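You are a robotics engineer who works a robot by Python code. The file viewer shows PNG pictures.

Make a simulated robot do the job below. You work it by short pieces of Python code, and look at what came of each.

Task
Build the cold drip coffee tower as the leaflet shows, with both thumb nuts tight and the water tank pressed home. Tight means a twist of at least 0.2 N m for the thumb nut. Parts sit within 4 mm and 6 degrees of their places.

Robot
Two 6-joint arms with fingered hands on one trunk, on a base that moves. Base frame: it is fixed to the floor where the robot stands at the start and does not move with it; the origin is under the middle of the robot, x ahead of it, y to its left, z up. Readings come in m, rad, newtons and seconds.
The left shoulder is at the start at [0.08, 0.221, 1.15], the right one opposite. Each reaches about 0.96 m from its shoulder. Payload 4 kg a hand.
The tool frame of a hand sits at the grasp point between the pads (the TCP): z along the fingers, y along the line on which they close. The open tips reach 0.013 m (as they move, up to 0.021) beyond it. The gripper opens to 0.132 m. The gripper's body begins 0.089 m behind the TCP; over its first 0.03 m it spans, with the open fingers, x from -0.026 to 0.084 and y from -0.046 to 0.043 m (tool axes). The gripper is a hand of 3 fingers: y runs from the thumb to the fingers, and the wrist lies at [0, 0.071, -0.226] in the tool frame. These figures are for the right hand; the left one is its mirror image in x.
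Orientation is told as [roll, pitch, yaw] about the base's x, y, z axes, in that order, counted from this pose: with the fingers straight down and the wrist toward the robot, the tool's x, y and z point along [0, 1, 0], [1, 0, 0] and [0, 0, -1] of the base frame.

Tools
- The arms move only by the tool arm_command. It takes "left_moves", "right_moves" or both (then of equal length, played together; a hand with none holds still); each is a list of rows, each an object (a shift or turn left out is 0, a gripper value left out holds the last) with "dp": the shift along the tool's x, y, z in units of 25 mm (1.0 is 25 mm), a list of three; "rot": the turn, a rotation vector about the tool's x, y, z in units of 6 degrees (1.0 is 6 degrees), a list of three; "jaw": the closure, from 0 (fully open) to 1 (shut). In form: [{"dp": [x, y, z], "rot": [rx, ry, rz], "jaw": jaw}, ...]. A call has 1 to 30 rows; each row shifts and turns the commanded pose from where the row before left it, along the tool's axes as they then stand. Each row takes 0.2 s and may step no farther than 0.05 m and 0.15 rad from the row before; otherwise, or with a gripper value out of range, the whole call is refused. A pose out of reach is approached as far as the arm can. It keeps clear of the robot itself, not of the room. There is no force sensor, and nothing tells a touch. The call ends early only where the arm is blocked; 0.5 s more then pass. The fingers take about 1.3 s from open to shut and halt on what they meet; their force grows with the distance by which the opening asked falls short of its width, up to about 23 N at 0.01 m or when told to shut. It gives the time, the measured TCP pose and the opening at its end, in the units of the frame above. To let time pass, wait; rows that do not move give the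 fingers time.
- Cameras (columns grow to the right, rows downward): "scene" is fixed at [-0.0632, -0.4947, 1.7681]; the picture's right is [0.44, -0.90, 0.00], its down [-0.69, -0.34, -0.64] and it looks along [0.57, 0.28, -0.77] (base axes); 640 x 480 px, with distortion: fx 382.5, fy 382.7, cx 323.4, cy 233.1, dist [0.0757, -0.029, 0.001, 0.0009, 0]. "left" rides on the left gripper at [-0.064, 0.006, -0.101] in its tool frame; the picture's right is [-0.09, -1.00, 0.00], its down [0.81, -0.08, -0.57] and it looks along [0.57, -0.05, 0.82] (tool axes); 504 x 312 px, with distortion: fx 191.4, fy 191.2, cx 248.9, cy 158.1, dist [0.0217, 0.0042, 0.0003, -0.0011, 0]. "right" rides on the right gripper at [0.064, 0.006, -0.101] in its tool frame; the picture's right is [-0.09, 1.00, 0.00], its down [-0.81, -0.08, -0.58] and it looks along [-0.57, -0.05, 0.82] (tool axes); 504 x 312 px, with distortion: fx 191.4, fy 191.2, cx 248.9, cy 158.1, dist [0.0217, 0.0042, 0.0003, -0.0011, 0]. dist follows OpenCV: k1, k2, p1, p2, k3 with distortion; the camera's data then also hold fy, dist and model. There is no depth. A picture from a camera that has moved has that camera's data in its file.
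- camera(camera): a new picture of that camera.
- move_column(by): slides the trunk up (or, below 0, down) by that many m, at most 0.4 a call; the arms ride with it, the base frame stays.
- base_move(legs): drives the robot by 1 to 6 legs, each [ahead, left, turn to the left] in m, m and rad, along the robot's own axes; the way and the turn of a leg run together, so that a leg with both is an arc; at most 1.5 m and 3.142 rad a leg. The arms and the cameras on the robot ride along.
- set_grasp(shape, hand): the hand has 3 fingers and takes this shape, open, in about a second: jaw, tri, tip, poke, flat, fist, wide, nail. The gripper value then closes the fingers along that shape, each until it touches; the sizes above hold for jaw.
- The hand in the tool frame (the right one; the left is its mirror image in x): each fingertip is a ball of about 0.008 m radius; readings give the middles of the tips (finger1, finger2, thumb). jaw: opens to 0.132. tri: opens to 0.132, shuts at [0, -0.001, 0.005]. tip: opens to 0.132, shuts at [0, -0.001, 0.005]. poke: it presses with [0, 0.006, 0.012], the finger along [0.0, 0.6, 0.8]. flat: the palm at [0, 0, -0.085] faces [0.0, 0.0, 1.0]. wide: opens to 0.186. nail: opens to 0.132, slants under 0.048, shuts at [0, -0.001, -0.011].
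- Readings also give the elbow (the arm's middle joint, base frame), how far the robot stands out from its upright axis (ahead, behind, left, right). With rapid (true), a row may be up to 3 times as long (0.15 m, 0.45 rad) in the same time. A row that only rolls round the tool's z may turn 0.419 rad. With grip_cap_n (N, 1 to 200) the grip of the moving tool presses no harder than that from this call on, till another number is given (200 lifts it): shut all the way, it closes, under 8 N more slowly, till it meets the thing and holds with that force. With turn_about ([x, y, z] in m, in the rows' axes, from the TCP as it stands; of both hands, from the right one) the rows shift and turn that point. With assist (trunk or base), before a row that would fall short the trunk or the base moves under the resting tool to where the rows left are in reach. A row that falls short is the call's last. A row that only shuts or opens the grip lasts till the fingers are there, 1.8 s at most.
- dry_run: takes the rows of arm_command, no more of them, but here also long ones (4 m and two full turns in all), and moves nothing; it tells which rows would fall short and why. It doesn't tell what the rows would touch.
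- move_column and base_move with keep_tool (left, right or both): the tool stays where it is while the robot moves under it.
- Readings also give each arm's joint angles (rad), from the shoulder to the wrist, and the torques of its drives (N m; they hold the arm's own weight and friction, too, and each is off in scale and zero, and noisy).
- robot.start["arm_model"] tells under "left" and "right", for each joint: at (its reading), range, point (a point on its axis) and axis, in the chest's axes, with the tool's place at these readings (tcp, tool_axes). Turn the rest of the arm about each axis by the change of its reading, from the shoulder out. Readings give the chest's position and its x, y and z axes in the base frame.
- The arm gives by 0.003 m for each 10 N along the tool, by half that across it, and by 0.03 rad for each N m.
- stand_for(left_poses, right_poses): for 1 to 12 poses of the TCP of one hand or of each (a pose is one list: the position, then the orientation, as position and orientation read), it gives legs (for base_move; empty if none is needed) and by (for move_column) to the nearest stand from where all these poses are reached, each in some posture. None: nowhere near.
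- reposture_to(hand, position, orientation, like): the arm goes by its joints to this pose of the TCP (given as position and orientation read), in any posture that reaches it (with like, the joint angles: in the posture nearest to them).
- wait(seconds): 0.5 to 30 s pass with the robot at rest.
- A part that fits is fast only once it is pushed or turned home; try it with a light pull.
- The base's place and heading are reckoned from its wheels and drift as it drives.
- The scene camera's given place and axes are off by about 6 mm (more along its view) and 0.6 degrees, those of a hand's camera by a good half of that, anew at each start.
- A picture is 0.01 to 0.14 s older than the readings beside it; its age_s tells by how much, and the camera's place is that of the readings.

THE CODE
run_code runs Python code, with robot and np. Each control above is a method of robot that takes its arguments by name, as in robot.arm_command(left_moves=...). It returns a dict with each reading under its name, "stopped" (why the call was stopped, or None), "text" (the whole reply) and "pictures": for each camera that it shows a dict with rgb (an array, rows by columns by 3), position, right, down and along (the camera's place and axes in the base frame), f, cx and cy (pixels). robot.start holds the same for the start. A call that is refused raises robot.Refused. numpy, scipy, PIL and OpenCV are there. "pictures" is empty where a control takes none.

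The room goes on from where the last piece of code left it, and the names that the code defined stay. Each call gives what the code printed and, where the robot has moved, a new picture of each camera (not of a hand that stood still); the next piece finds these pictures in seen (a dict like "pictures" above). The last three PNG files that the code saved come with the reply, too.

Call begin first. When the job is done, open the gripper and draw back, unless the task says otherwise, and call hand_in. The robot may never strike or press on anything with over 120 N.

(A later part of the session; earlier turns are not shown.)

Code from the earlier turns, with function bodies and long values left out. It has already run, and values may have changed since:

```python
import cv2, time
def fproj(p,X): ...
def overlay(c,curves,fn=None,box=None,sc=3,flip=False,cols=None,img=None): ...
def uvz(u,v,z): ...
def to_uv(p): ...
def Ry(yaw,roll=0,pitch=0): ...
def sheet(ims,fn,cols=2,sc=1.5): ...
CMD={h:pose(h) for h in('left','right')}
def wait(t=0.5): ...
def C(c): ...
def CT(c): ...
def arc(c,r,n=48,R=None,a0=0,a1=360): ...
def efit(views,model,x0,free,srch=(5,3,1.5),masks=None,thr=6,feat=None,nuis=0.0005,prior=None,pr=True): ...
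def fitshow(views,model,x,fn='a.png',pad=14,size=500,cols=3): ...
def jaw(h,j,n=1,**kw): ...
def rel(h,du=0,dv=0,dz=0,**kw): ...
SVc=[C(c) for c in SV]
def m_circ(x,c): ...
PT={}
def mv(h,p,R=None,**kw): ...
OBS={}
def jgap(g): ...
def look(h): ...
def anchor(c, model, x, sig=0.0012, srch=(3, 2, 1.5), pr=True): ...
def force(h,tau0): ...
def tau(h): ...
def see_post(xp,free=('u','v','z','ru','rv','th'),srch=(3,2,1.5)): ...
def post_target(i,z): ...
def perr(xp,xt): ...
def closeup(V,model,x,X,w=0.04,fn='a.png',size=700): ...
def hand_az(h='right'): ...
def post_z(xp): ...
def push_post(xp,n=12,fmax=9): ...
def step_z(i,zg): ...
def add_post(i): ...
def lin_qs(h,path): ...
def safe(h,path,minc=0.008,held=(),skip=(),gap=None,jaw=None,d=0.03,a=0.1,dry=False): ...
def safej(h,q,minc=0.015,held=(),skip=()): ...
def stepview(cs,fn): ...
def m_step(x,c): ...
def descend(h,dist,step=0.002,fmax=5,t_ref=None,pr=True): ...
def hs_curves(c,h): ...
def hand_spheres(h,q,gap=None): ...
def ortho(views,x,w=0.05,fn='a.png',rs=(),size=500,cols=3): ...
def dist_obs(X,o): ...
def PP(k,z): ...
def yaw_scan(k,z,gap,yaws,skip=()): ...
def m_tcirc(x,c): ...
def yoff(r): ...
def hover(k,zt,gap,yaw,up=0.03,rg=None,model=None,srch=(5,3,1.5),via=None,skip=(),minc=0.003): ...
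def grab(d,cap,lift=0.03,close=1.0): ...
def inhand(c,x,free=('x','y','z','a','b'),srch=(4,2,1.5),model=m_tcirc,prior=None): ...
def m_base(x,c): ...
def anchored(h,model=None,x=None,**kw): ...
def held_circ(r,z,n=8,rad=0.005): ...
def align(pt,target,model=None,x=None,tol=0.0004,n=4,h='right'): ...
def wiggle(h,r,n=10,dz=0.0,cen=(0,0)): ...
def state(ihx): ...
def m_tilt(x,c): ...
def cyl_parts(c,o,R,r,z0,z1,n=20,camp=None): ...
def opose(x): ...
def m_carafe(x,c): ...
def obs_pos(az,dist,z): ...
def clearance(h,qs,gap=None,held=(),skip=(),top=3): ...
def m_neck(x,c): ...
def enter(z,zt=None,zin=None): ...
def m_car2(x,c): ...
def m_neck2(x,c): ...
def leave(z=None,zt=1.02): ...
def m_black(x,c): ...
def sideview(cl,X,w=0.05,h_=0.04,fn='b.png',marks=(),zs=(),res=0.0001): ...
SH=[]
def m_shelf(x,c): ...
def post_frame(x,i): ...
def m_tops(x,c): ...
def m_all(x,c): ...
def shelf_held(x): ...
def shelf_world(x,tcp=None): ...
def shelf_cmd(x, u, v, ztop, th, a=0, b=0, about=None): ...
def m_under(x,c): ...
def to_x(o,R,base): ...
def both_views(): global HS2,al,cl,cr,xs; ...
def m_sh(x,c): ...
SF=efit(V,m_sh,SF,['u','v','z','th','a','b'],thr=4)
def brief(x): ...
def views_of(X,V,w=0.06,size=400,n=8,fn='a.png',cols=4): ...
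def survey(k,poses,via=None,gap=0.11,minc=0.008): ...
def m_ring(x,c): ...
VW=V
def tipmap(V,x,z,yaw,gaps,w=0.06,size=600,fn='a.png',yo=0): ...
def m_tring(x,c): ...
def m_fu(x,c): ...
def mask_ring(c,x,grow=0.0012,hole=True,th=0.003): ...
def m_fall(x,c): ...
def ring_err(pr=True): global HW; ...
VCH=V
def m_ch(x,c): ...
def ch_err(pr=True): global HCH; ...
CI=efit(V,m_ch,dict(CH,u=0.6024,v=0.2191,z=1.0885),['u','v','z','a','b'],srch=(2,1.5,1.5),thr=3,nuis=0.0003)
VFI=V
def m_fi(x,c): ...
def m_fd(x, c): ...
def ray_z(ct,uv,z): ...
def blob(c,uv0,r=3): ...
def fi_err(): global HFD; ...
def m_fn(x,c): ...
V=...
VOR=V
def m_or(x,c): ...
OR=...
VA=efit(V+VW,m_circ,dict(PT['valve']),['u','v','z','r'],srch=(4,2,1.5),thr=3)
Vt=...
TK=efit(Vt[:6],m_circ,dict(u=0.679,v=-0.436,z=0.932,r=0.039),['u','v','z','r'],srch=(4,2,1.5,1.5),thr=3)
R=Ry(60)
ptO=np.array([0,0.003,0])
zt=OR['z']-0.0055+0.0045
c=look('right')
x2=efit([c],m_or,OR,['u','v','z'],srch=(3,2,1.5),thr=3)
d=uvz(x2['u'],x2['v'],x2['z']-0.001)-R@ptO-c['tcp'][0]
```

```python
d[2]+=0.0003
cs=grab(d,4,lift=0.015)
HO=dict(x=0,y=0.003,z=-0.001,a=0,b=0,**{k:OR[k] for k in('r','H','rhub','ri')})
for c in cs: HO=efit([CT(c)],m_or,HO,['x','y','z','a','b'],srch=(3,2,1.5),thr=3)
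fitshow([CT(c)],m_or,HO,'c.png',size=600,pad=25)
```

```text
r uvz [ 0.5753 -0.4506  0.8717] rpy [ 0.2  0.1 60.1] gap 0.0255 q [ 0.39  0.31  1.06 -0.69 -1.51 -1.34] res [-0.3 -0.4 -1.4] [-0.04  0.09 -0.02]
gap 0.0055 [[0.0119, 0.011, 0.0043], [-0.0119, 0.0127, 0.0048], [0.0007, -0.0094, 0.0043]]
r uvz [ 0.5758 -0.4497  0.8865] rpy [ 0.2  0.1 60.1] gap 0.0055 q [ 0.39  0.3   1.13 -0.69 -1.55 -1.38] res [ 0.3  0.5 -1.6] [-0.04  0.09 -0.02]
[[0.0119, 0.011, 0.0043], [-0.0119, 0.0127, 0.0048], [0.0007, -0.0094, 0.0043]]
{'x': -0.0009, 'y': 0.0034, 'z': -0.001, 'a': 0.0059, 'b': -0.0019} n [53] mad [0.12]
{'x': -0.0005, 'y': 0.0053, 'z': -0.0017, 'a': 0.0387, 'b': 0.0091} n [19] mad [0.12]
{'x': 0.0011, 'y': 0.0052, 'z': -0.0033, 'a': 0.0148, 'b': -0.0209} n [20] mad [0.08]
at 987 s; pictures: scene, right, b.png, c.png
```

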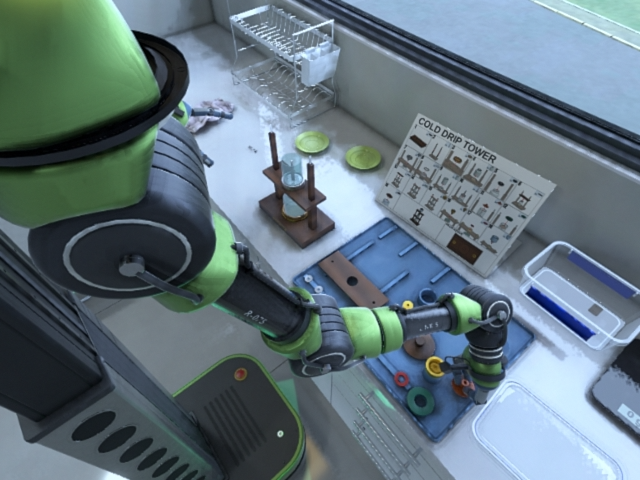

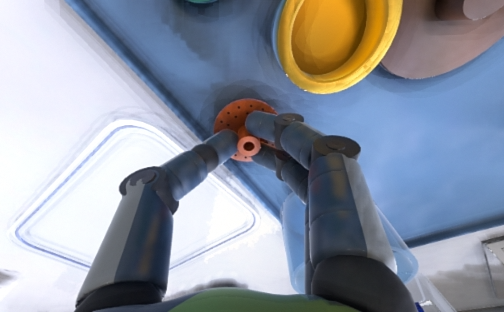

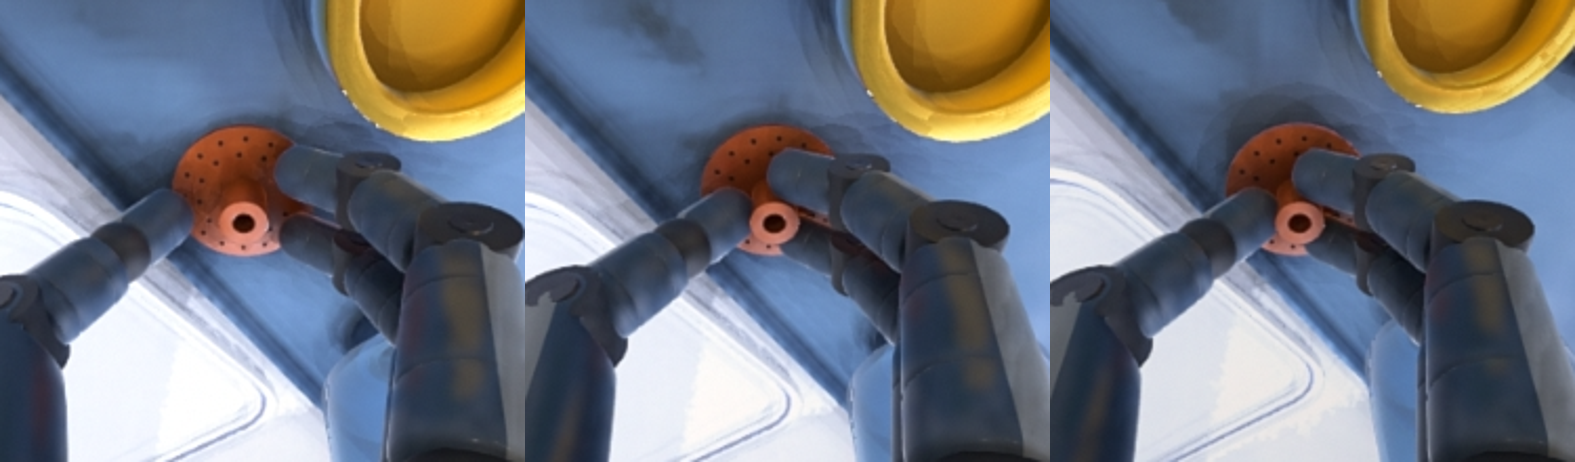

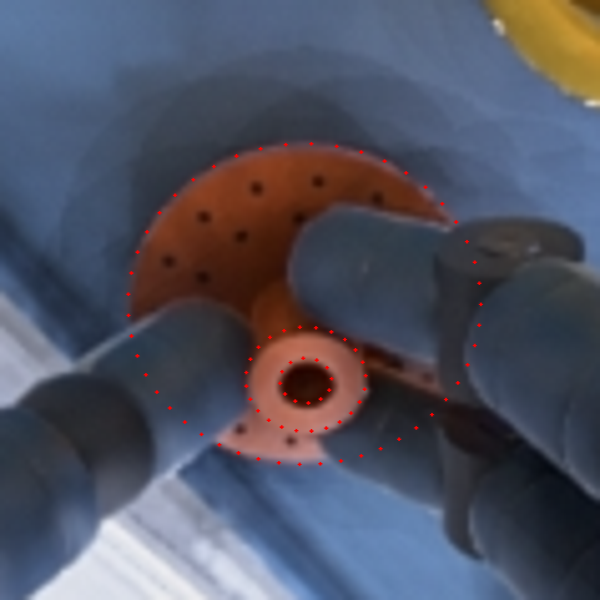

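```python
for k in('t_orange','t_hub'): OBS.pop(k)
heldO=held_circ(0.022,0.017,rad=0.003)
def m_orh(x,c):
    o,R=opose(x); od=o+R@[0,0,-x['H']]; return [arc(o,x['rhub'],24,R),arc(o,x['ri'],12,R),arc(od,x['r'],24,R,-30,75),arc(od,x['r'],6,R,180-22,180+5)]
def or_hand(c,pr=True):
    global HO
    ct=CT(c); ct['mask']=None; HO=efit([ct],m_orh,HO,['x','y','z','a','b'],srch=(2,1.5,1.5),thr=3,prior=dict(z=0.0007),pr=pr); return ct
HO.update(x=-0.0003,z=-0.0015,a=0.02,b=0); fitshow([or_hand(cs[2])],m_orh,HO,'b.png',size=500,pad=20)
R=Ry(160)
pth=[(CMD['right'][0]+[0,0,0.075],Ry(60)),(uvz(0.56,-0.40,0.985),Ry(120)),(uvz(0.54,-0.2,1.05),Ry(150)),(uvz(0.50,0.03,1.125),R),(uvz(0.50,0.2,1.125),R),(uvz(0.53,0.225,1.125),R),(uvz(0.565,0.225,1.125),R)]
safe('right',pth,held=heldO,skip=('counter',),d=0.03); wait(0.6); V=[anchored('right',m_sh,SF)]
safe('right',[(uvz(0.60,0.255,1.135),R)],held=heldO,d=0.02); wait(0.6); V.append(anchored('right',m_sh,SF))
safe('right',[(uvz(0.64,0.225,1.135),R)],held=heldO,d=0.02); wait(0.6); V.append(anchored('right',m_sh,SF))
PIN=uvz(0.603,0.2178,1.0848)
closeup(V,lambda x,c:[arc(PIN,0.00275,12)],None,PIN,0.04,'a.png',600); fitshow([or_hand(V[-1])],m_orh,HO,'c.png',size=500,pad=20); VPIN=V
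```

```text
{'x': -0.0003, 'y': 0.0053, 'z': -0.002, 'a': -0.0049, 'b': 0.0897} n [64] mad [0.12]
[('chamber', 'held', 0.017), ('t_valve', 'dip', 0.02), ('t_tank', 'fing', 0.025)] margin 0.18
r uvz [0.5667 0.2236 1.1235] rpy [  0.3   0.3 159.7] gap 0.0041 q [-0.94  0.57  1.4  -0.68 -1.7  -2.03] res [ 1.7 -1.4 -1.5] [-0.39 -0.22 -0.34]
anchor right [ 0.1 -1.4  1. ]
[('postu1', 'held', 0.016), ('chamber', 'held', 0.021), ('postu-1', 'held', 0.073)] margin 0.34
r uvz [0.5982 0.2548 1.1333] rpy [  0.   -0.2 160.2] gap 0.0041 q [-0.92  0.7   1.2  -0.66 -1.64 -2.  ] res [-1.8 -0.2 -1.7] [0.06 0.16 0.23]
anchor right [-0.1  0.3  0.5]
[('postu1', 'dip', 0.02), ('chamber', 'held', 0.026), ('postu-1', 'held', 0.063)] margin 0.39
r uvz [0.6422 0.2268 1.1359] rpy [  0.1   0.2 159.8] gap 0.0041 q [-0.84  0.72  1.16 -0.65 -1.58 -2.05] res [2.2 1.8 0.9] [-0.19 -0.18 -0.22]
anchor right [0.3 1.1 0. ]
{'x': -0.0007, 'y': 0.0044, 'z': -0.0015, 'a': -0.0393, 'b': 0.0865} n [64] mad [0.15]
at 1001 s; pictures: scene, right, b.png, a.png, c.png
```

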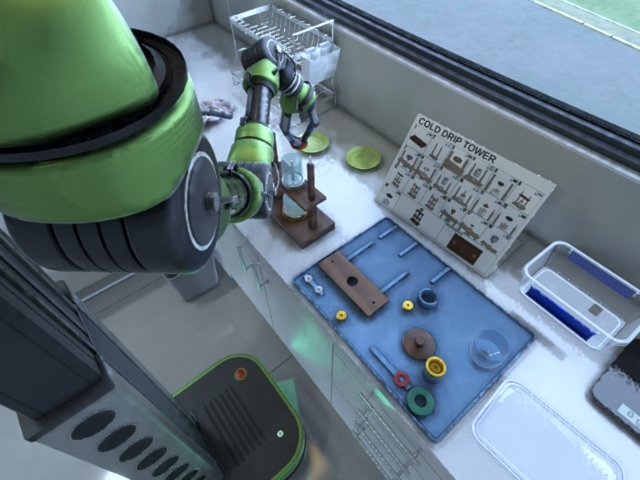

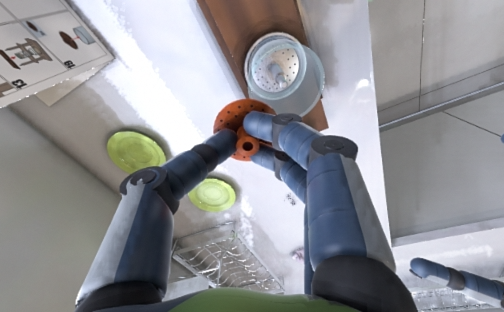

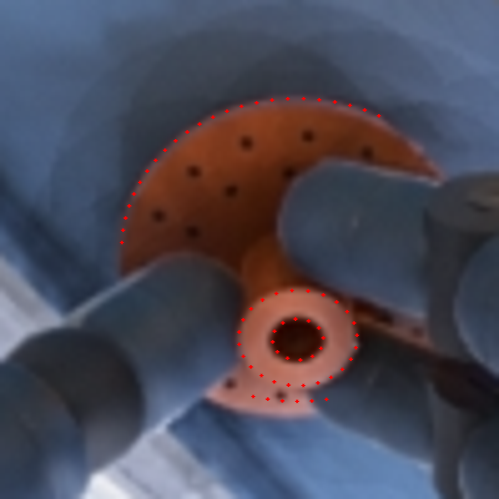

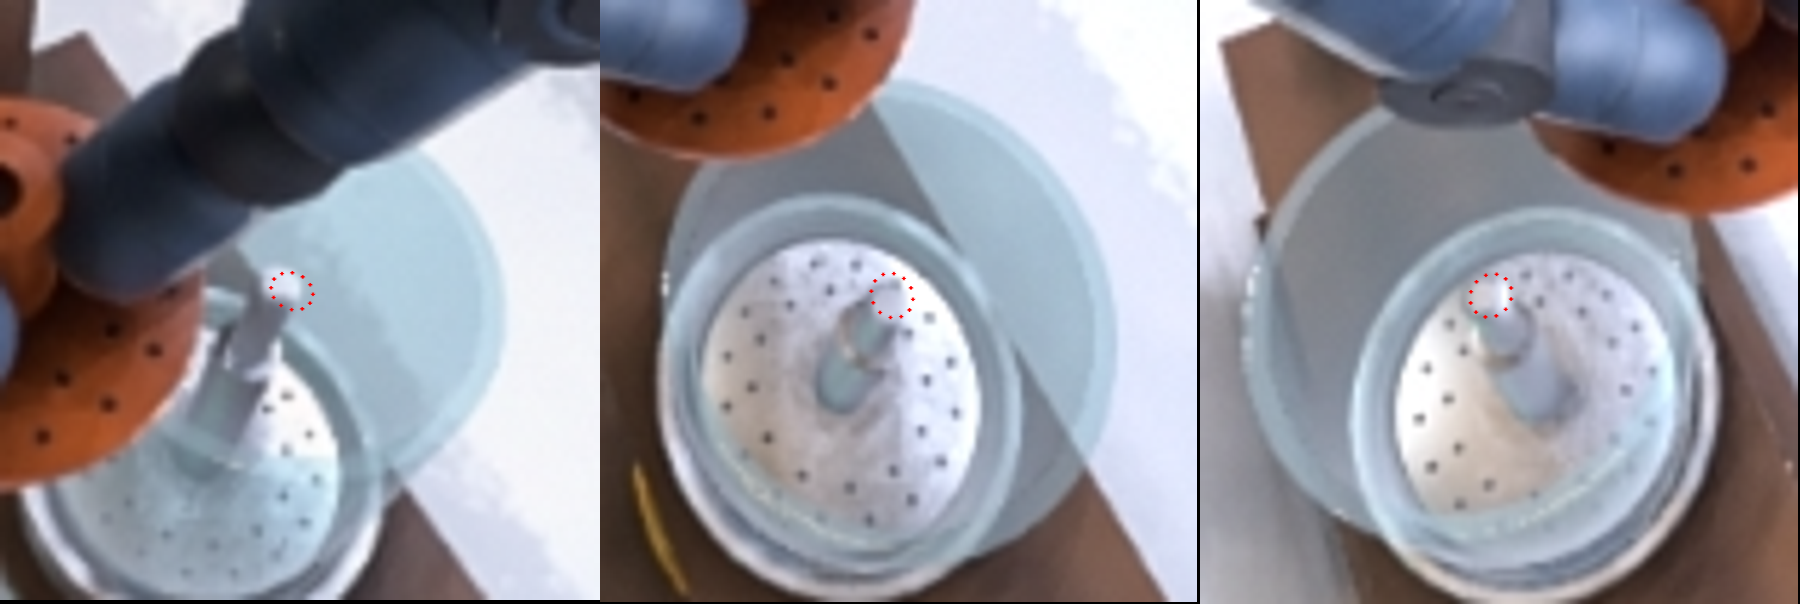

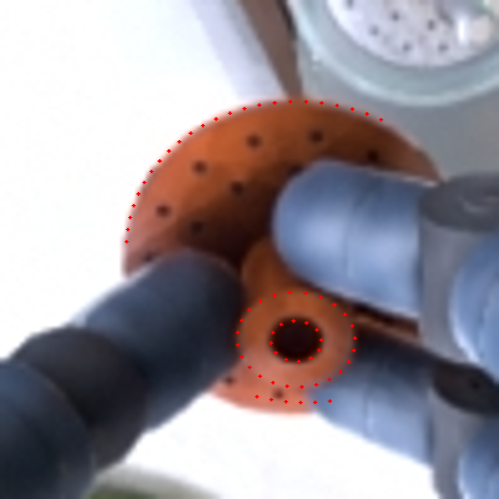

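```python
red=lambda im:255*im[...,0]/(im.sum(-1)+30)*2
def m_orh(x,c):
    o,R=opose(x); od=o+R@[0,0,-x['H']]; return [arc(o,x['ri'],12,R),arc(o,x['rhub'],12,R,20,200),arc(od,x['r'],24,R,-30,75),arc(od,x['r'],8,R,180-25,180-2)]
def or_hand(c,pr=True):
    global HO
    ct=CT(c); ct['mask']=None; HO=efit([ct],m_orh,HO,['x','y','z','a','b'],srch=(1.5,1.2,1.2),thr=3,prior=dict(z=0.001,a=0.03,b=0.03),pr=pr); return ct
ims=[]
for c in [cs[2]]+VPIN:
    HO.update(x=-0.0006,y=0.005,z=-0.0015,a=0.0,b=0); ct=or_hand(c); ims.append(overlay(ct,[np.vstack([l[0] for l in m_orh(HO,ct)])],None,(205,90,290,175),6))
sheet(ims,'b.png',2,1)
def mask_tool(c,x,r,dz):
    ct=CT(c); m=c['mask'].copy(); o,R=opose(x); cv2.fillPoly(m,[np.round(fproj(ct,arc(o+R@[0,0,dz],r,48,R)[0])[0]).astype(np.int32)],0); return m
for c in VPIN: c['mask']=mask_tool(c,HO,0.027,-0.017)
F3=efit(VPIN,m_fi,dict(u=0.6022,v=0.2182,z=1.017,a=0,b=0),['u','v','z','a','b'],srch=(2,1.5,1.2),thr=3,nuis=0.0003,prior=dict(a=0.005,b=0.005)); fitshow(VPIN,m_fi,F3,'a.png',size=600,pad=12)
C3=efit(VPIN,lambda x,c:m_ch(x,c)[:2],dict(CI,a=0,b=0),['u','v','z'],srch=(2,1.5,1.2),thr=3,nuis=0.0003)
```

```text
{'x': -0.0007, 'y': 0.0052, 'z': -0.0014, 'a': 0.0277, 'b': 0.0042} n [49] mad [0.18]
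{'x': -0.0008, 'y': 0.0044, 'z': -0.0011, 'a': 0.0117, 'b': 0.0092} n [56] mad [0.18]
{'x': -0.0006, 'y': 0.0044, 'z': -0.0015, 'a': 0.0033, 'b': 0.0165} n [56] mad [0.17]
{'x': 0.0001, 'y': 0.0046, 'z': -0.0025, 'a': -0.0099, 'b': 0.0167} n [56] mad [0.16]
{'u': 0.6018, 'v': 0.2177, 'z': 1.0178, 'a': -0.0035, 'b': -0.001} n [46, 69, 72] mad [0.31, 0.24, 0.17]
{'u': 0.6015, 'v': 0.2186, 'z': 1.0883} n [24, 68, 51] mad [0.41, 0.12, 0.26]
at 1001 s; pictures: b.png, a.png
```

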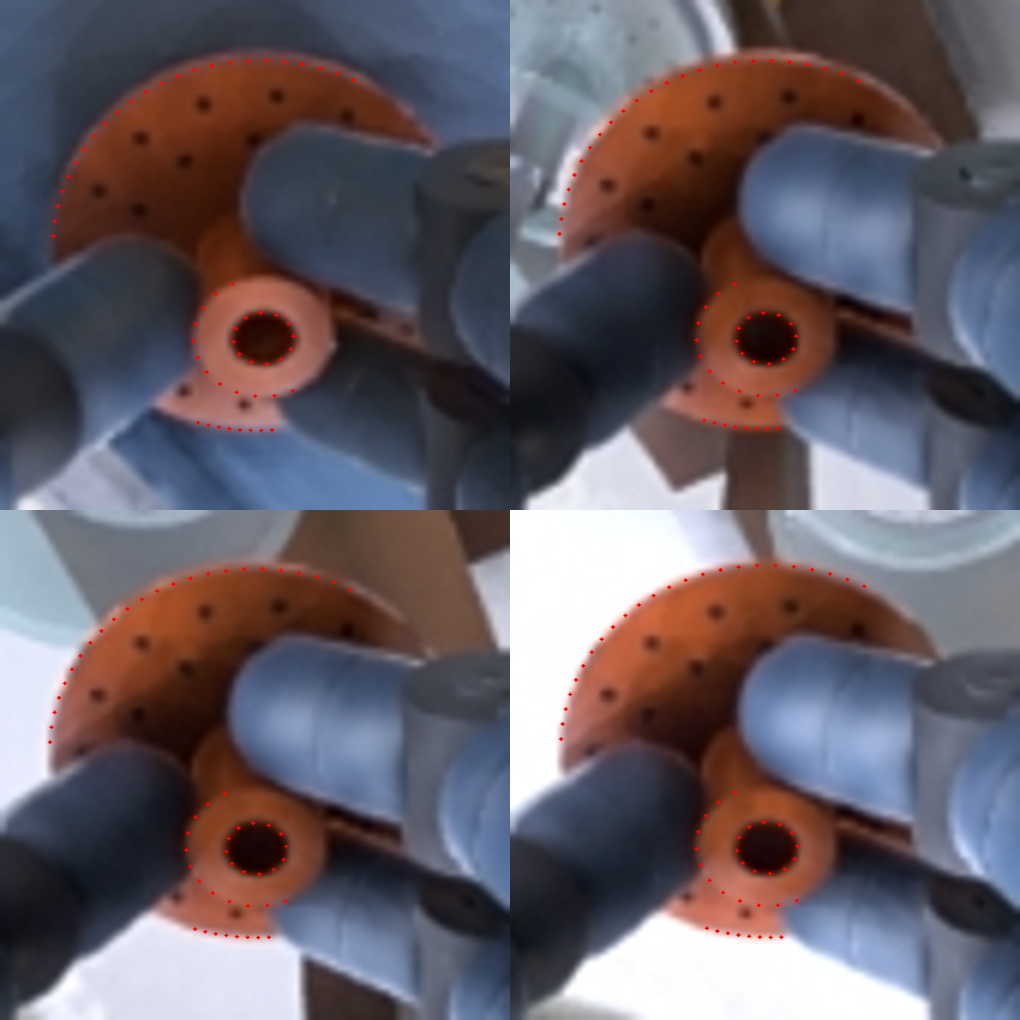

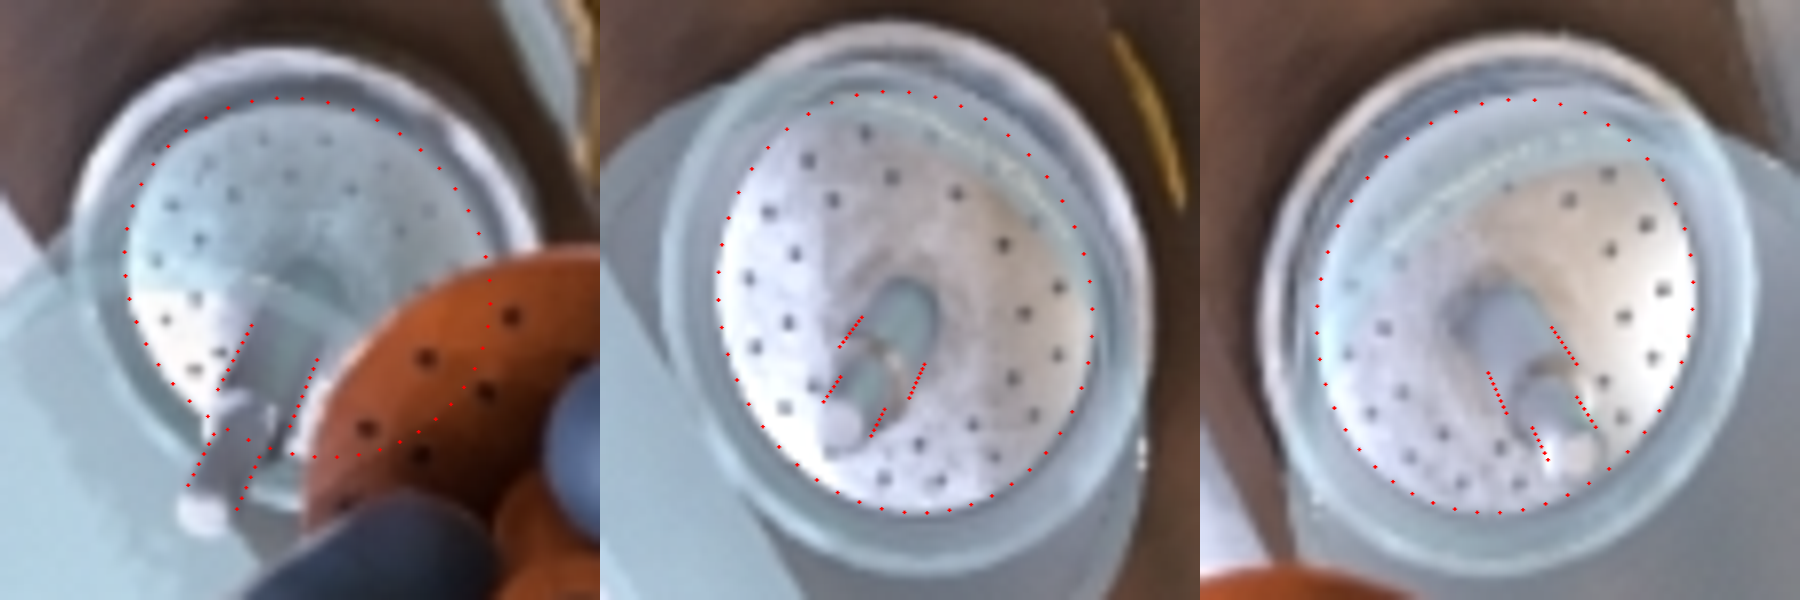

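```python
CC=uvz(0.6018,0.2186,0); PINo=uvz(0.0003,-0.0007,0); ptO=np.array([-0.0004,0.0043,0.0185])
def m_rim(x,c): o=uvz(x['u'],x['v'],x['z']); return [arc(o,0.0291,64),arc(o,0.0264,48)]
def or_err(show_=True):
    c=look('right'); or_hand(c,False); o,Ro=opose(HO); pt=o+Ro@[0,0,-0.02]; pt=0.5*(pt+ptO)
    c['mask']=mask_tool(c,HO,0.0258,-0.017); a=anchor(c,m_sh,SF,pr=False)
    x=efit([a],m_rim,dict(u=0.6018,v=0.2186,z=1.0883),['u','v'],srch=(1.5,1.2),thr=3); xf=efit([a],m_fn,dict(u=0.6024,v=0.2191),['u','v'],srch=(3,2,1.5),thr=4)
    p,R=c['tcp']; p=p+a['position']-c['position']; e=uvz(x['u'],x['v'],1.085)+PINo-(p+R@pt); print('err',to_uv(e).round(5)*1e3,'pt',pt.round(4))
    if show_: overlay(a,[np.vstack([l[0] for l in m_rim(x,a)])],'a.png',(185,55,305,175),7)
    return e
safe('right',[(CC+PINo+[0,0,1.125]-R@[ptO[0],ptO[1],0],R)],held=heldO,d=0.02); rel('right',0,0,-0.012,d=0.006,verbose=False); wait(0.6); e=or_err()
sideview(look('left'),CC+[0,0,1.085],0.04,0.035,'b.png',marks=(0,0.0243,0.029),zs=(1.0885,),res=0.0001);
```

```text
[('chamber', 'held', 0.017), ('postu1', 'fing', 0.041), ('postu-1', 'held', 0.048)] margin 0.37
r uvz [0.607  0.2156 1.1248] rpy [  0.    0.3 159.7] gap 0.004 q [-0.87  0.62  1.31 -0.66 -1.64 -2.06] res [ 1.  -0.4 -0.2] [-0.1  -0.27 -0.28]
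{'u': 0.6021, 'v': 0.2188} n [36] mad [0.18]
{'u': 0.6021, 'v': 0.2183} n [40] mad [0.13]
err [ 1.07  0.5  -9.22] pt [-0.      0.0045  0.018 ]
picture right = [-0.8222 -0.5692  0.    ]
at 1004 s; pictures: scene, right, a.png, b.png
```

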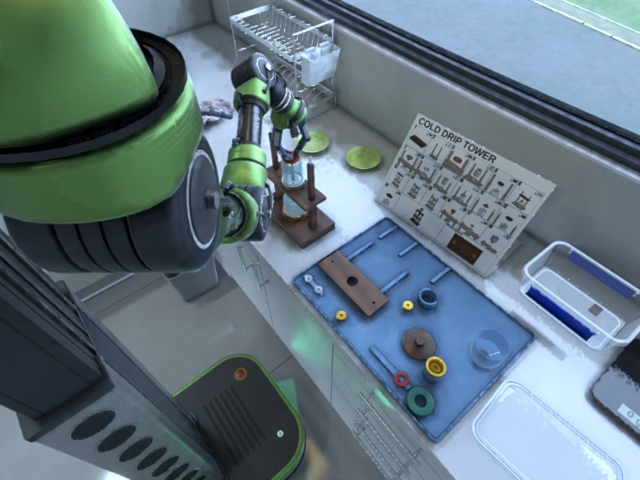

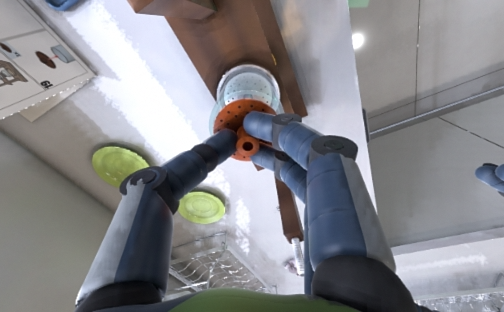

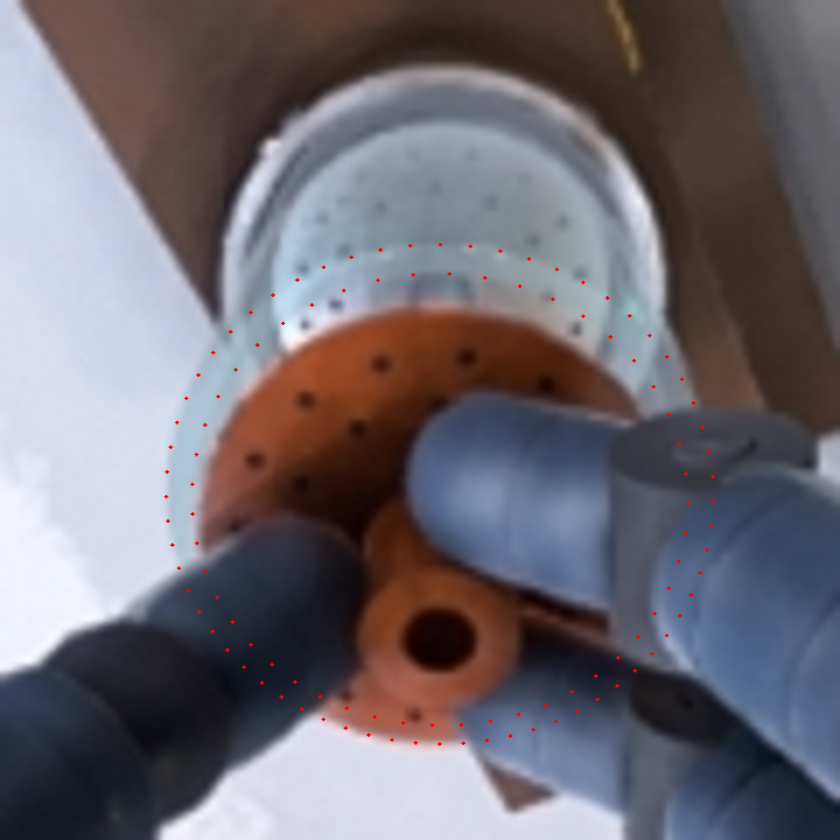

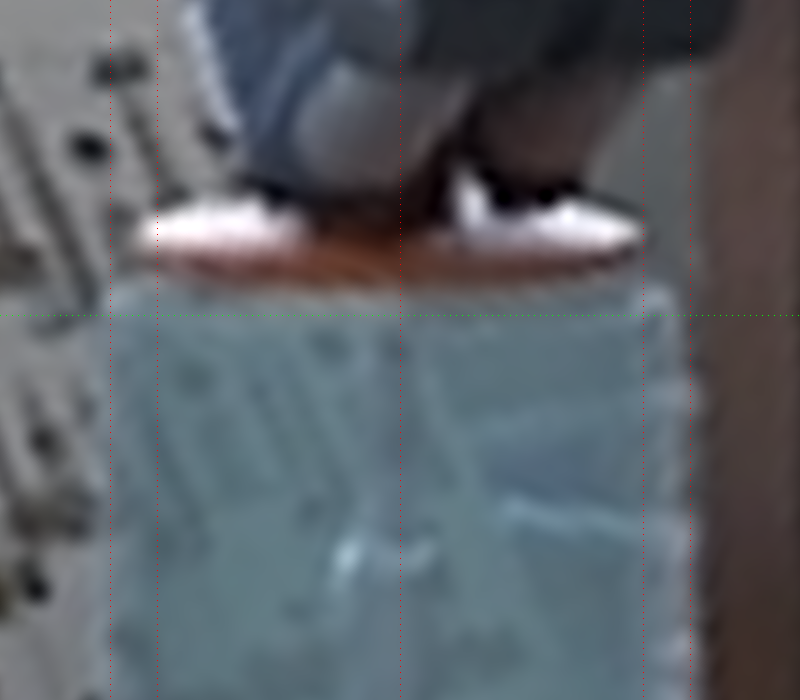

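```python
rel('right',0.0007,-0.0003,-0.005,d=0.003,verbose=False); wait(0.6); e=or_err(); t0=tau('right')
im1=sideview(look('left'),CC+[0,0,1.08],0.04,0.035,None,marks=(0,0.0243,0.029),zs=(1.0885,),res=0.0001)
if np.linalg.norm(e[:2])<0.001:
    descend('right',0.008,0.0016,1.5,t0); e=or_err(); print(brief(HO))
im2=sideview(look('left'),CC+[0,0,1.08],0.04,0.035,None,marks=(0,0.0243,0.029),zs=(1.0885,),res=0.0001); sheet([im1,im2],'b.png',2,1)
```

```text
{'u': 0.6021, 'v': 0.219} n [29] mad [0.13]
{'u': 0.6023, 'v': 0.2185} n [40] mad [0.12]
err [ 0.18  1.78 -4.09] pt [-0.      0.0045  0.0181]
picture right = [-0.8221 -0.5693  0.    ]
picture right = [-0.8221 -0.5693  0.    ]
at 1005 s; pictures: scene, right, a.png, b.png
```

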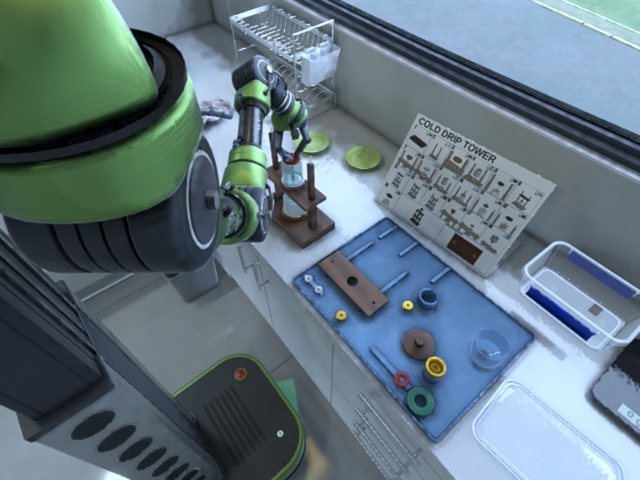

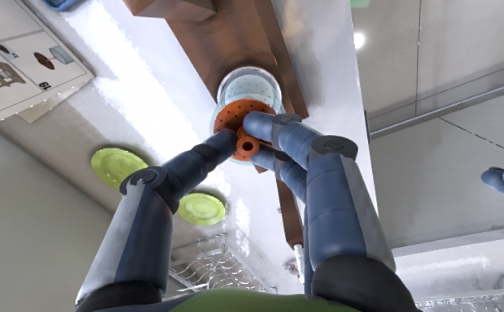

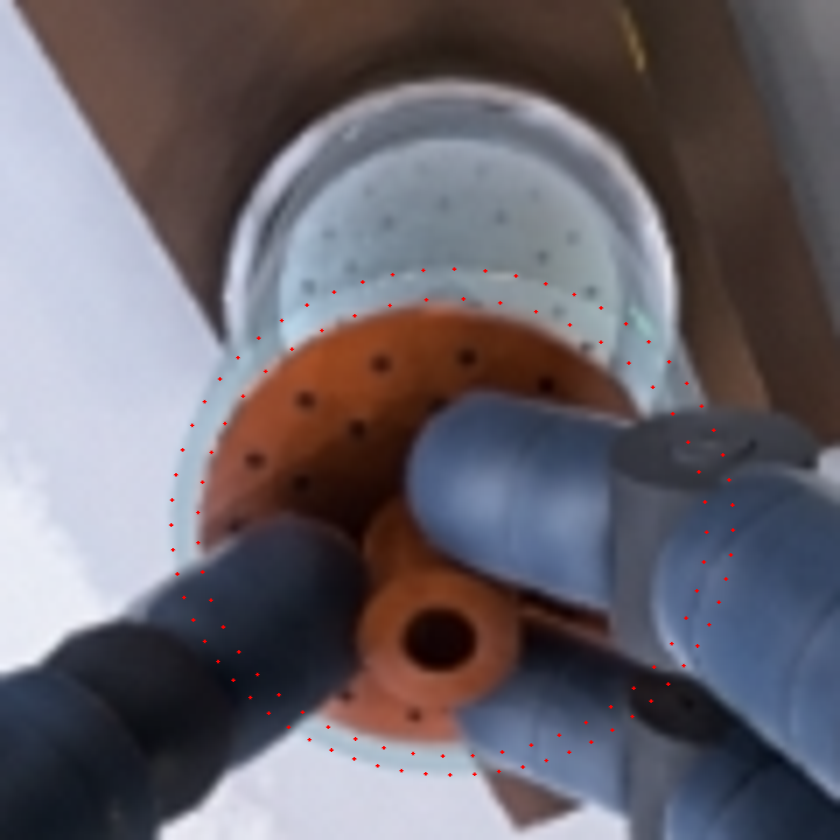

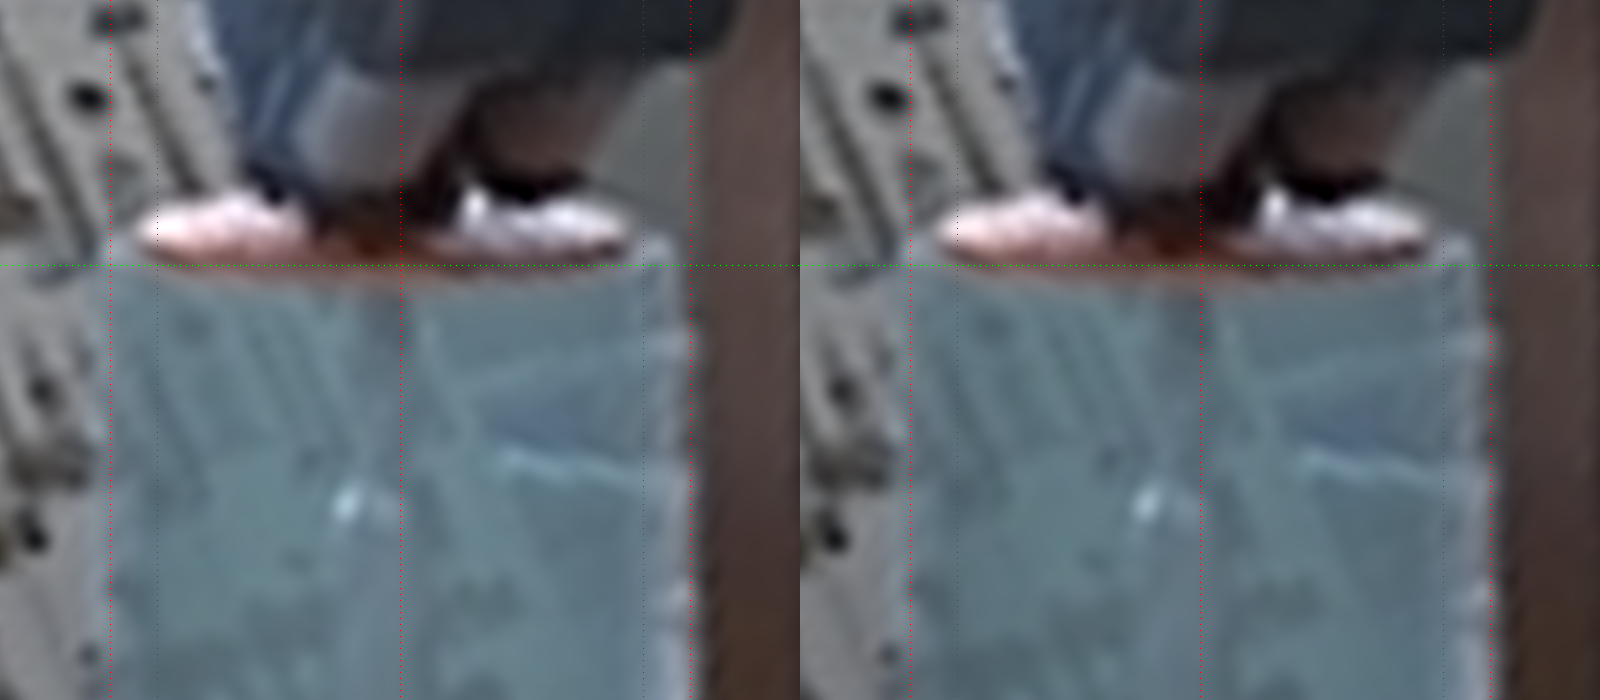

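```python
rel('right',-0.0003,0.0005,0,verbose=False)
ok=descend('right',0.008,0.0016,1.5,t0); e=or_err(); print(brief(HO))
sideview(look('left'),CC+[0,0,1.06],0.045,0.055,'b.png',marks=(0,0.0243,0.029),zs=(1.0885,),res=0.00012);
```

```text
down 1.6 z 1.1059 F [-0.  -0.6  0.1] res [-2.8  0.2 -0.4]
down 3.2 z 1.104 F [ 0.1  0.2 -0.5] res [-1.6  0.1 -0.7]
down 4.8 z 1.1039 F [ 0.3 -0.4  0.1] res [-1.6  0.   0.8]
down 6.4 z 1.1011 F [ 0.6  0.  -1.2] res [-1.4  1.  -0.4]
down 8.0 z 1.0998 F [-0.1 -0.2 -0.2] res [-1.1  0.4 -0.1]
{'u': 0.6021, 'v': 0.2195} n [35] mad [0.15]
{'u': 0.6023, 'v': 0.219} n [40] mad [0.12]
err [0.49 0.26 4.23] pt [-0.0005  0.0043  0.0187]
{'x': -0.0009, 'y': 0.0044, 'z': -0.0011, 'a': 0.0031, 'b': 0.016, 'r': 0.0243, 'H': 0.0169, 'rhub': 0.0074, 'ri': 0.0032}
picture right = [-0.8222 -0.5692  0.    ]
at 1012 s; pictures: scene, right, a.png, b.png
```

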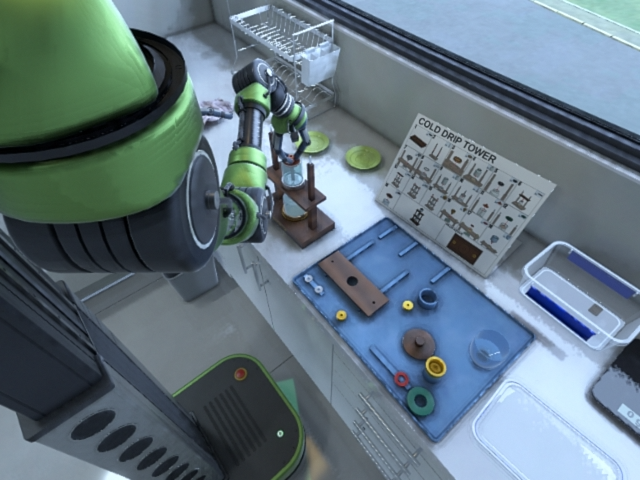

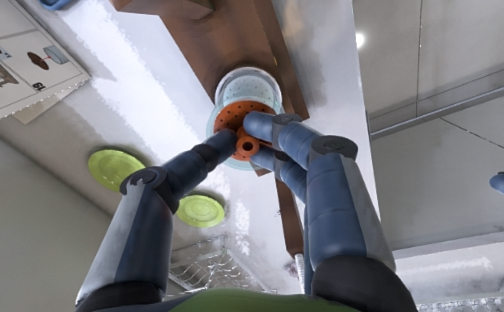

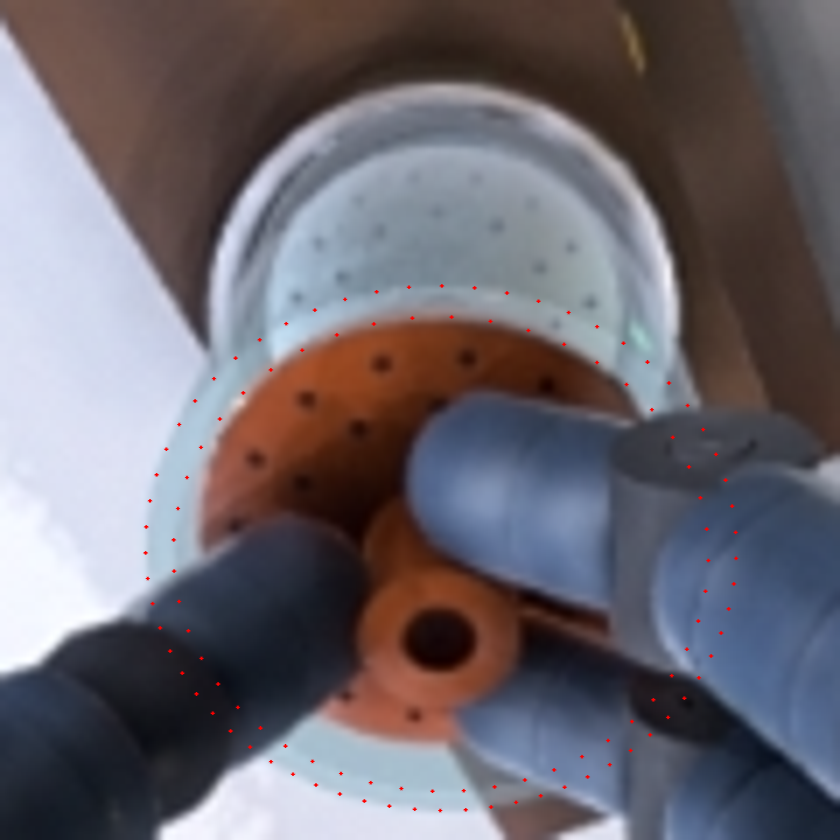

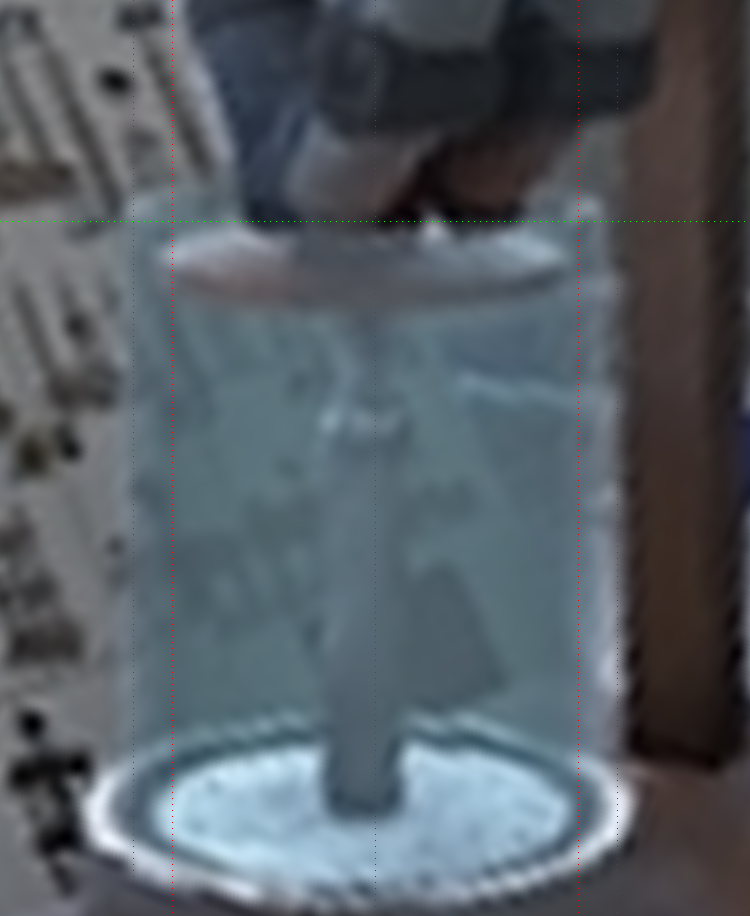

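```python
ok=descend('right',0.003,0.0015,1.5,t0)
jaw('right',jgap(0.0135),3); wait(0.5)
rel('right',0,0,0.025,d=0.008,verbose=False); jaw('right',jgap(0.09),1); wait(0.5); V=[anchored('right',m_sh,SF)]
sideview(look('left'),CC+[0,0,1.06],0.045,0.055,'b.png',marks=(0,0.0243,0.029),zs=(1.0885,),res=0.00012)
mv('right',CC+uvz(0.01,0.02,1.135),Ry(150),d=0.015,verbose=False); wait(0.6); V.append(anchored('right',m_sh,SF))
mv('right',CC+uvz(-0.035,0.0,1.125),Ry(150),d=0.015,verbose=False); wait(0.6); V.append(anchored('right',m_sh,SF))
ON=efit(V,m_or,dict(OR,u=0.602,v=0.218,z=1.0835),['u','v','z','a','b'],srch=(3,2,1.5),thr=3,nuis=0.0003); fitshow(V,m_or,ON,'a.png',size=600,pad=15); VON=V
C3=efit(V,lambda x,c:m_ch(x,c)[:2],dict(CI,a=0,b=0),['u','v','z'],srch=(2,1.5,1.2),thr=3,nuis=0.0003)
```

```text
down 1.5 z 1.0996 F [ 0.5 -0.2 -0.6] res [-0.6  0.8  1.2]
down 3.0 z 1.0974 F [ 0.1  0.1 -0.1] res [-0.   0.5  0.5]
gap 0.0106 [[0.0119, 0.0128, 0.005], [-0.0116, 0.0158, 0.007], [0.0002, -0.0153, 0.0049]]
gap 0.0911 [[0.0116, 0.0526, 0.006], [-0.0128, 0.0527, 0.0043], [-0.0004, -0.0542, 0.0038]]
anchor right [ 1.1  0.9 -0.7]
picture right = [-0.8222 -0.5692  0.    ]
anchor right [ 0.3 -0.1 -0.2]
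anchor right [-0.9  0.2 -0.7]
{'u': 0.6025, 'v': 0.2184, 'z': 1.0838, 'a': 0.0017, 'b': 0.0031} n [80, 82, 81] mad [0.15, 0.13, 0.32]
{'u': 0.6028, 'v': 0.2196, 'z': 1.0877} n [84, 79, 71] mad [0.09, 0.16, 0.18]
at 1023 s; pictures: scene, right, b.png, a.png
```

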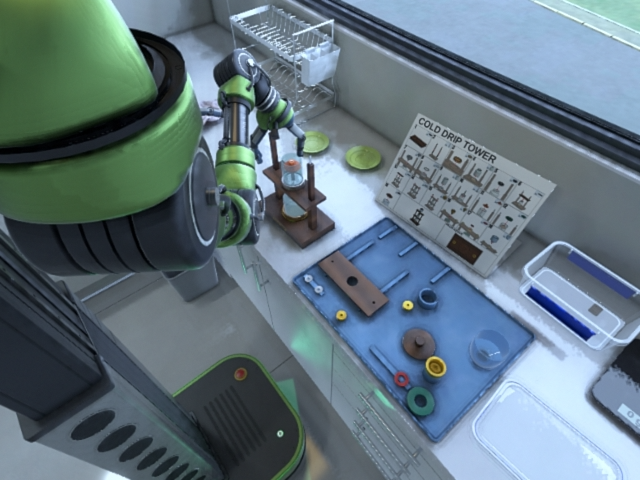

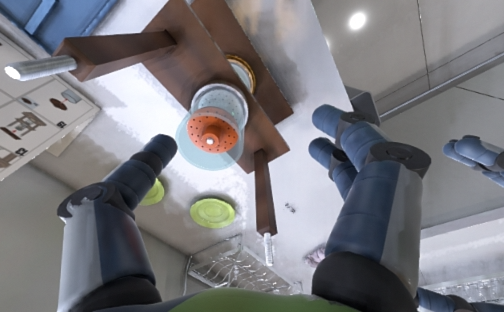

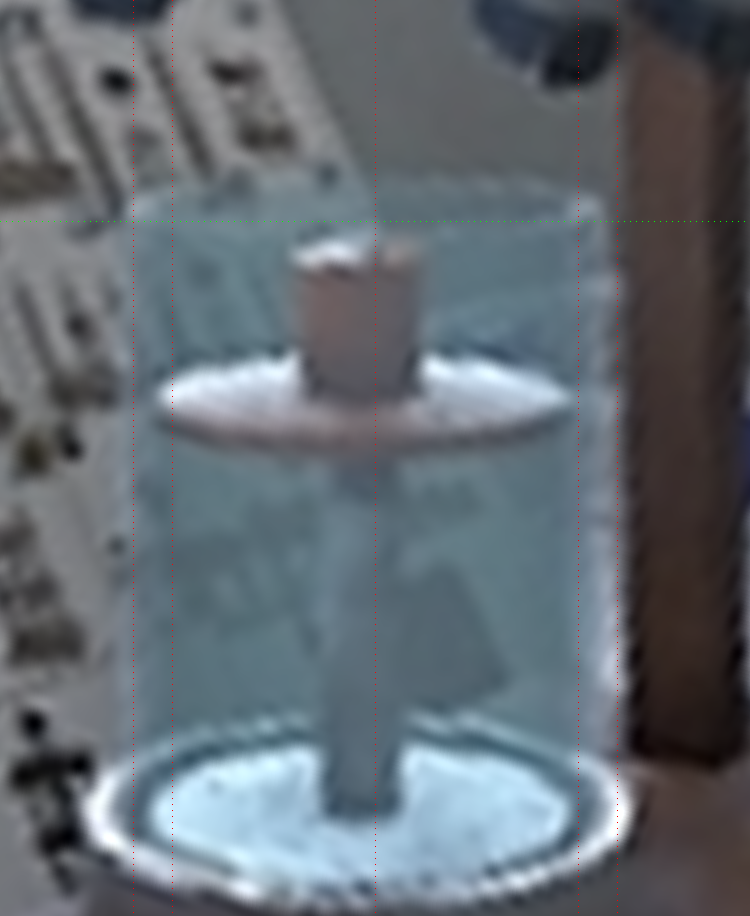

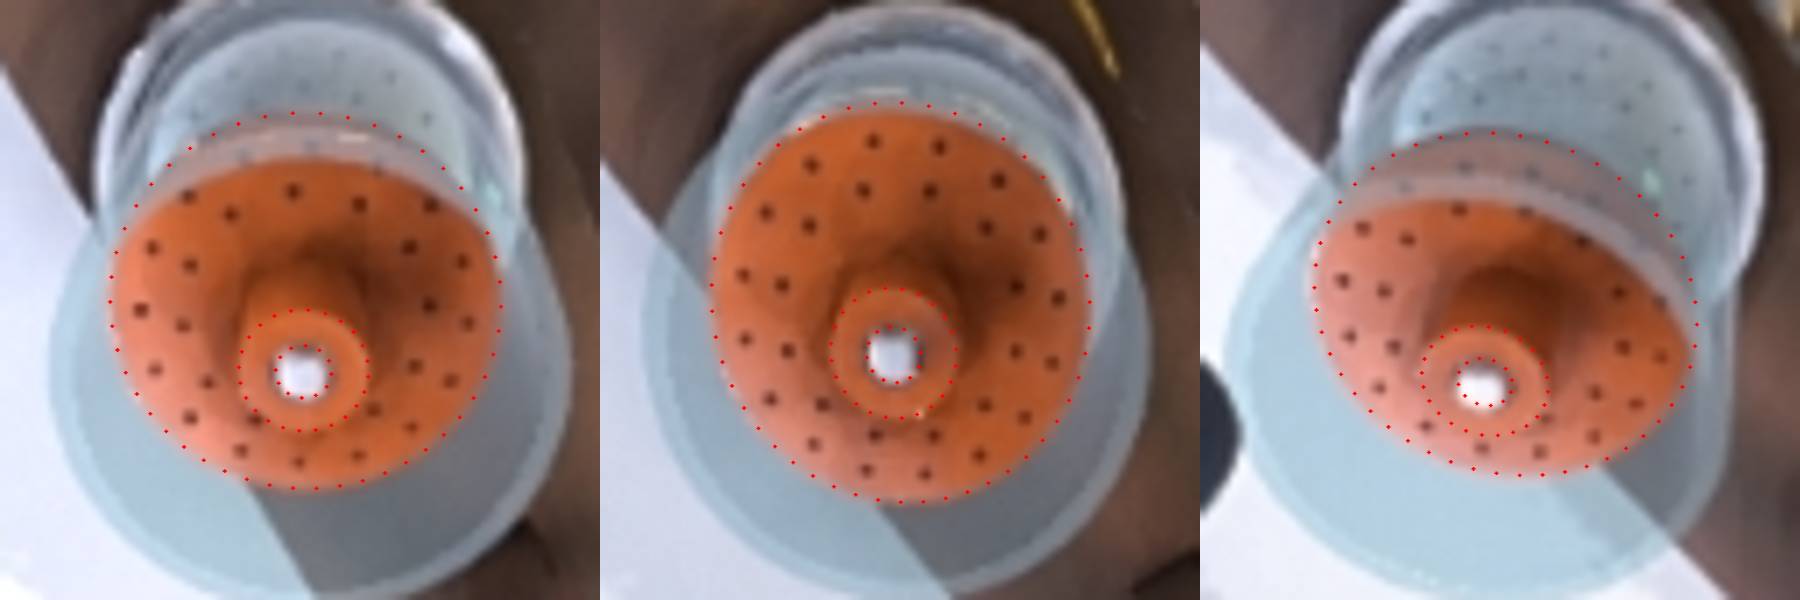

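```python
CC=uvz(0.6025,0.2192,0)
V=survey('green',[(0.02,0.06,0.96,130),(-0.03,-0.04,0.93,120),(0.0,0.0,0.93,90),(-0.02,-0.02,0.925,55)],via=[(uvz(0.53,0.219,1.125),Ry(150)),(uvz(0.49,0.2,1.115),Ry(150)),(uvz(0.49,0.03,1.09),Ry(150)),(uvz(0.50,-0.25,1.0),Ry(140))],gap=0.09); VGR=V
GR=efit(V,m_circ,dict(PT['green']),['u','v','z','r'],srch=(4,2,1.5),thr=3); GR.pop('_off')
GR=efit(V,m_ring,dict(GR,ri=0.013),['u','v','z','r','ri'],srch=(4,2,1.5),thr=3); fitshow(V,m_ring,GR,'a.png',size=450,cols=4,pad=25); GR.pop('_off')
views_of(PP('green',0.86),SVc+SH+VW+VOR,0.045,n=8,fn='b.png')
```

```text
[('chamber', 'tip', 0.024), ('postu-1', 'dip', 0.036), ('t_valve', 'tip', 0.038)] margin 0.1
r uvz [ 0.5008 -0.3497  0.9584] rpy [ -0.2  -0.2 130.1] gap 0.0901 q [ 0.3  -0.21  1.92 -0.39 -1.13 -2.5 ] res [ 1.  -2.1 -1.6] [ 0.24 -0.02  0.1 ]
[('t_valve', 'tip', 0.034), ('t_green', 'tip', 0.054), ('t_rim', 'tip', 0.056)] margin 0.37
r uvz [ 0.451  -0.4461  0.9279] rpy [ -0.3   0.1 119.7] gap 0.0901 q [ 0.62 -0.2   1.83 -0.32 -1.   -2.62] res [ 1.2  1.5 -2.1] [ 0.09 -0.28 -0.27]
[('t_valve', 'tip', 0.037), ('t_green', 'tip', 0.052), ('t_red', 'tip', 0.052)] margin 0.55
r uvz [ 0.4796 -0.4068  0.9286] rpy [ 0.1 -0.3 90.2] gap 0.0901 q [ 0.39 -0.12  1.75 -0.65 -1.38 -1.92] res [-0.3  0.8 -1.4] [0.34 0.06 0.16]
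[('t_valve', 'tip', 0.021), ('t_green', 'tip', 0.047), ('t_red', 'tip', 0.049)] margin 0.3
r uvz [ 0.4596 -0.4277  0.9252] rpy [ 0.1 -0.1 54.9] gap 0.0901 q [ 0.45 -0.03  1.65 -0.69 -1.71 -1.47] res [-0.2 -0.1  0.2] [ 0.08  0.01 -0.08]
{'u': 0.4813, 'v': -0.4079, 'z': 0.8666, 'r': 0.0294} n [40, 48, 48, 42] mad [0.12, 0.12, 0.13, 0.1]
{'u': 0.4813, 'v': -0.4079, 'z': 0.8666, 'r': 0.0295, 'ri': 0.0139} n [76, 84, 84, 77] mad [0.12, 0.12, 0.12, 0.11]
at 1037 s; pictures: scene, right, a.png, b.png
```

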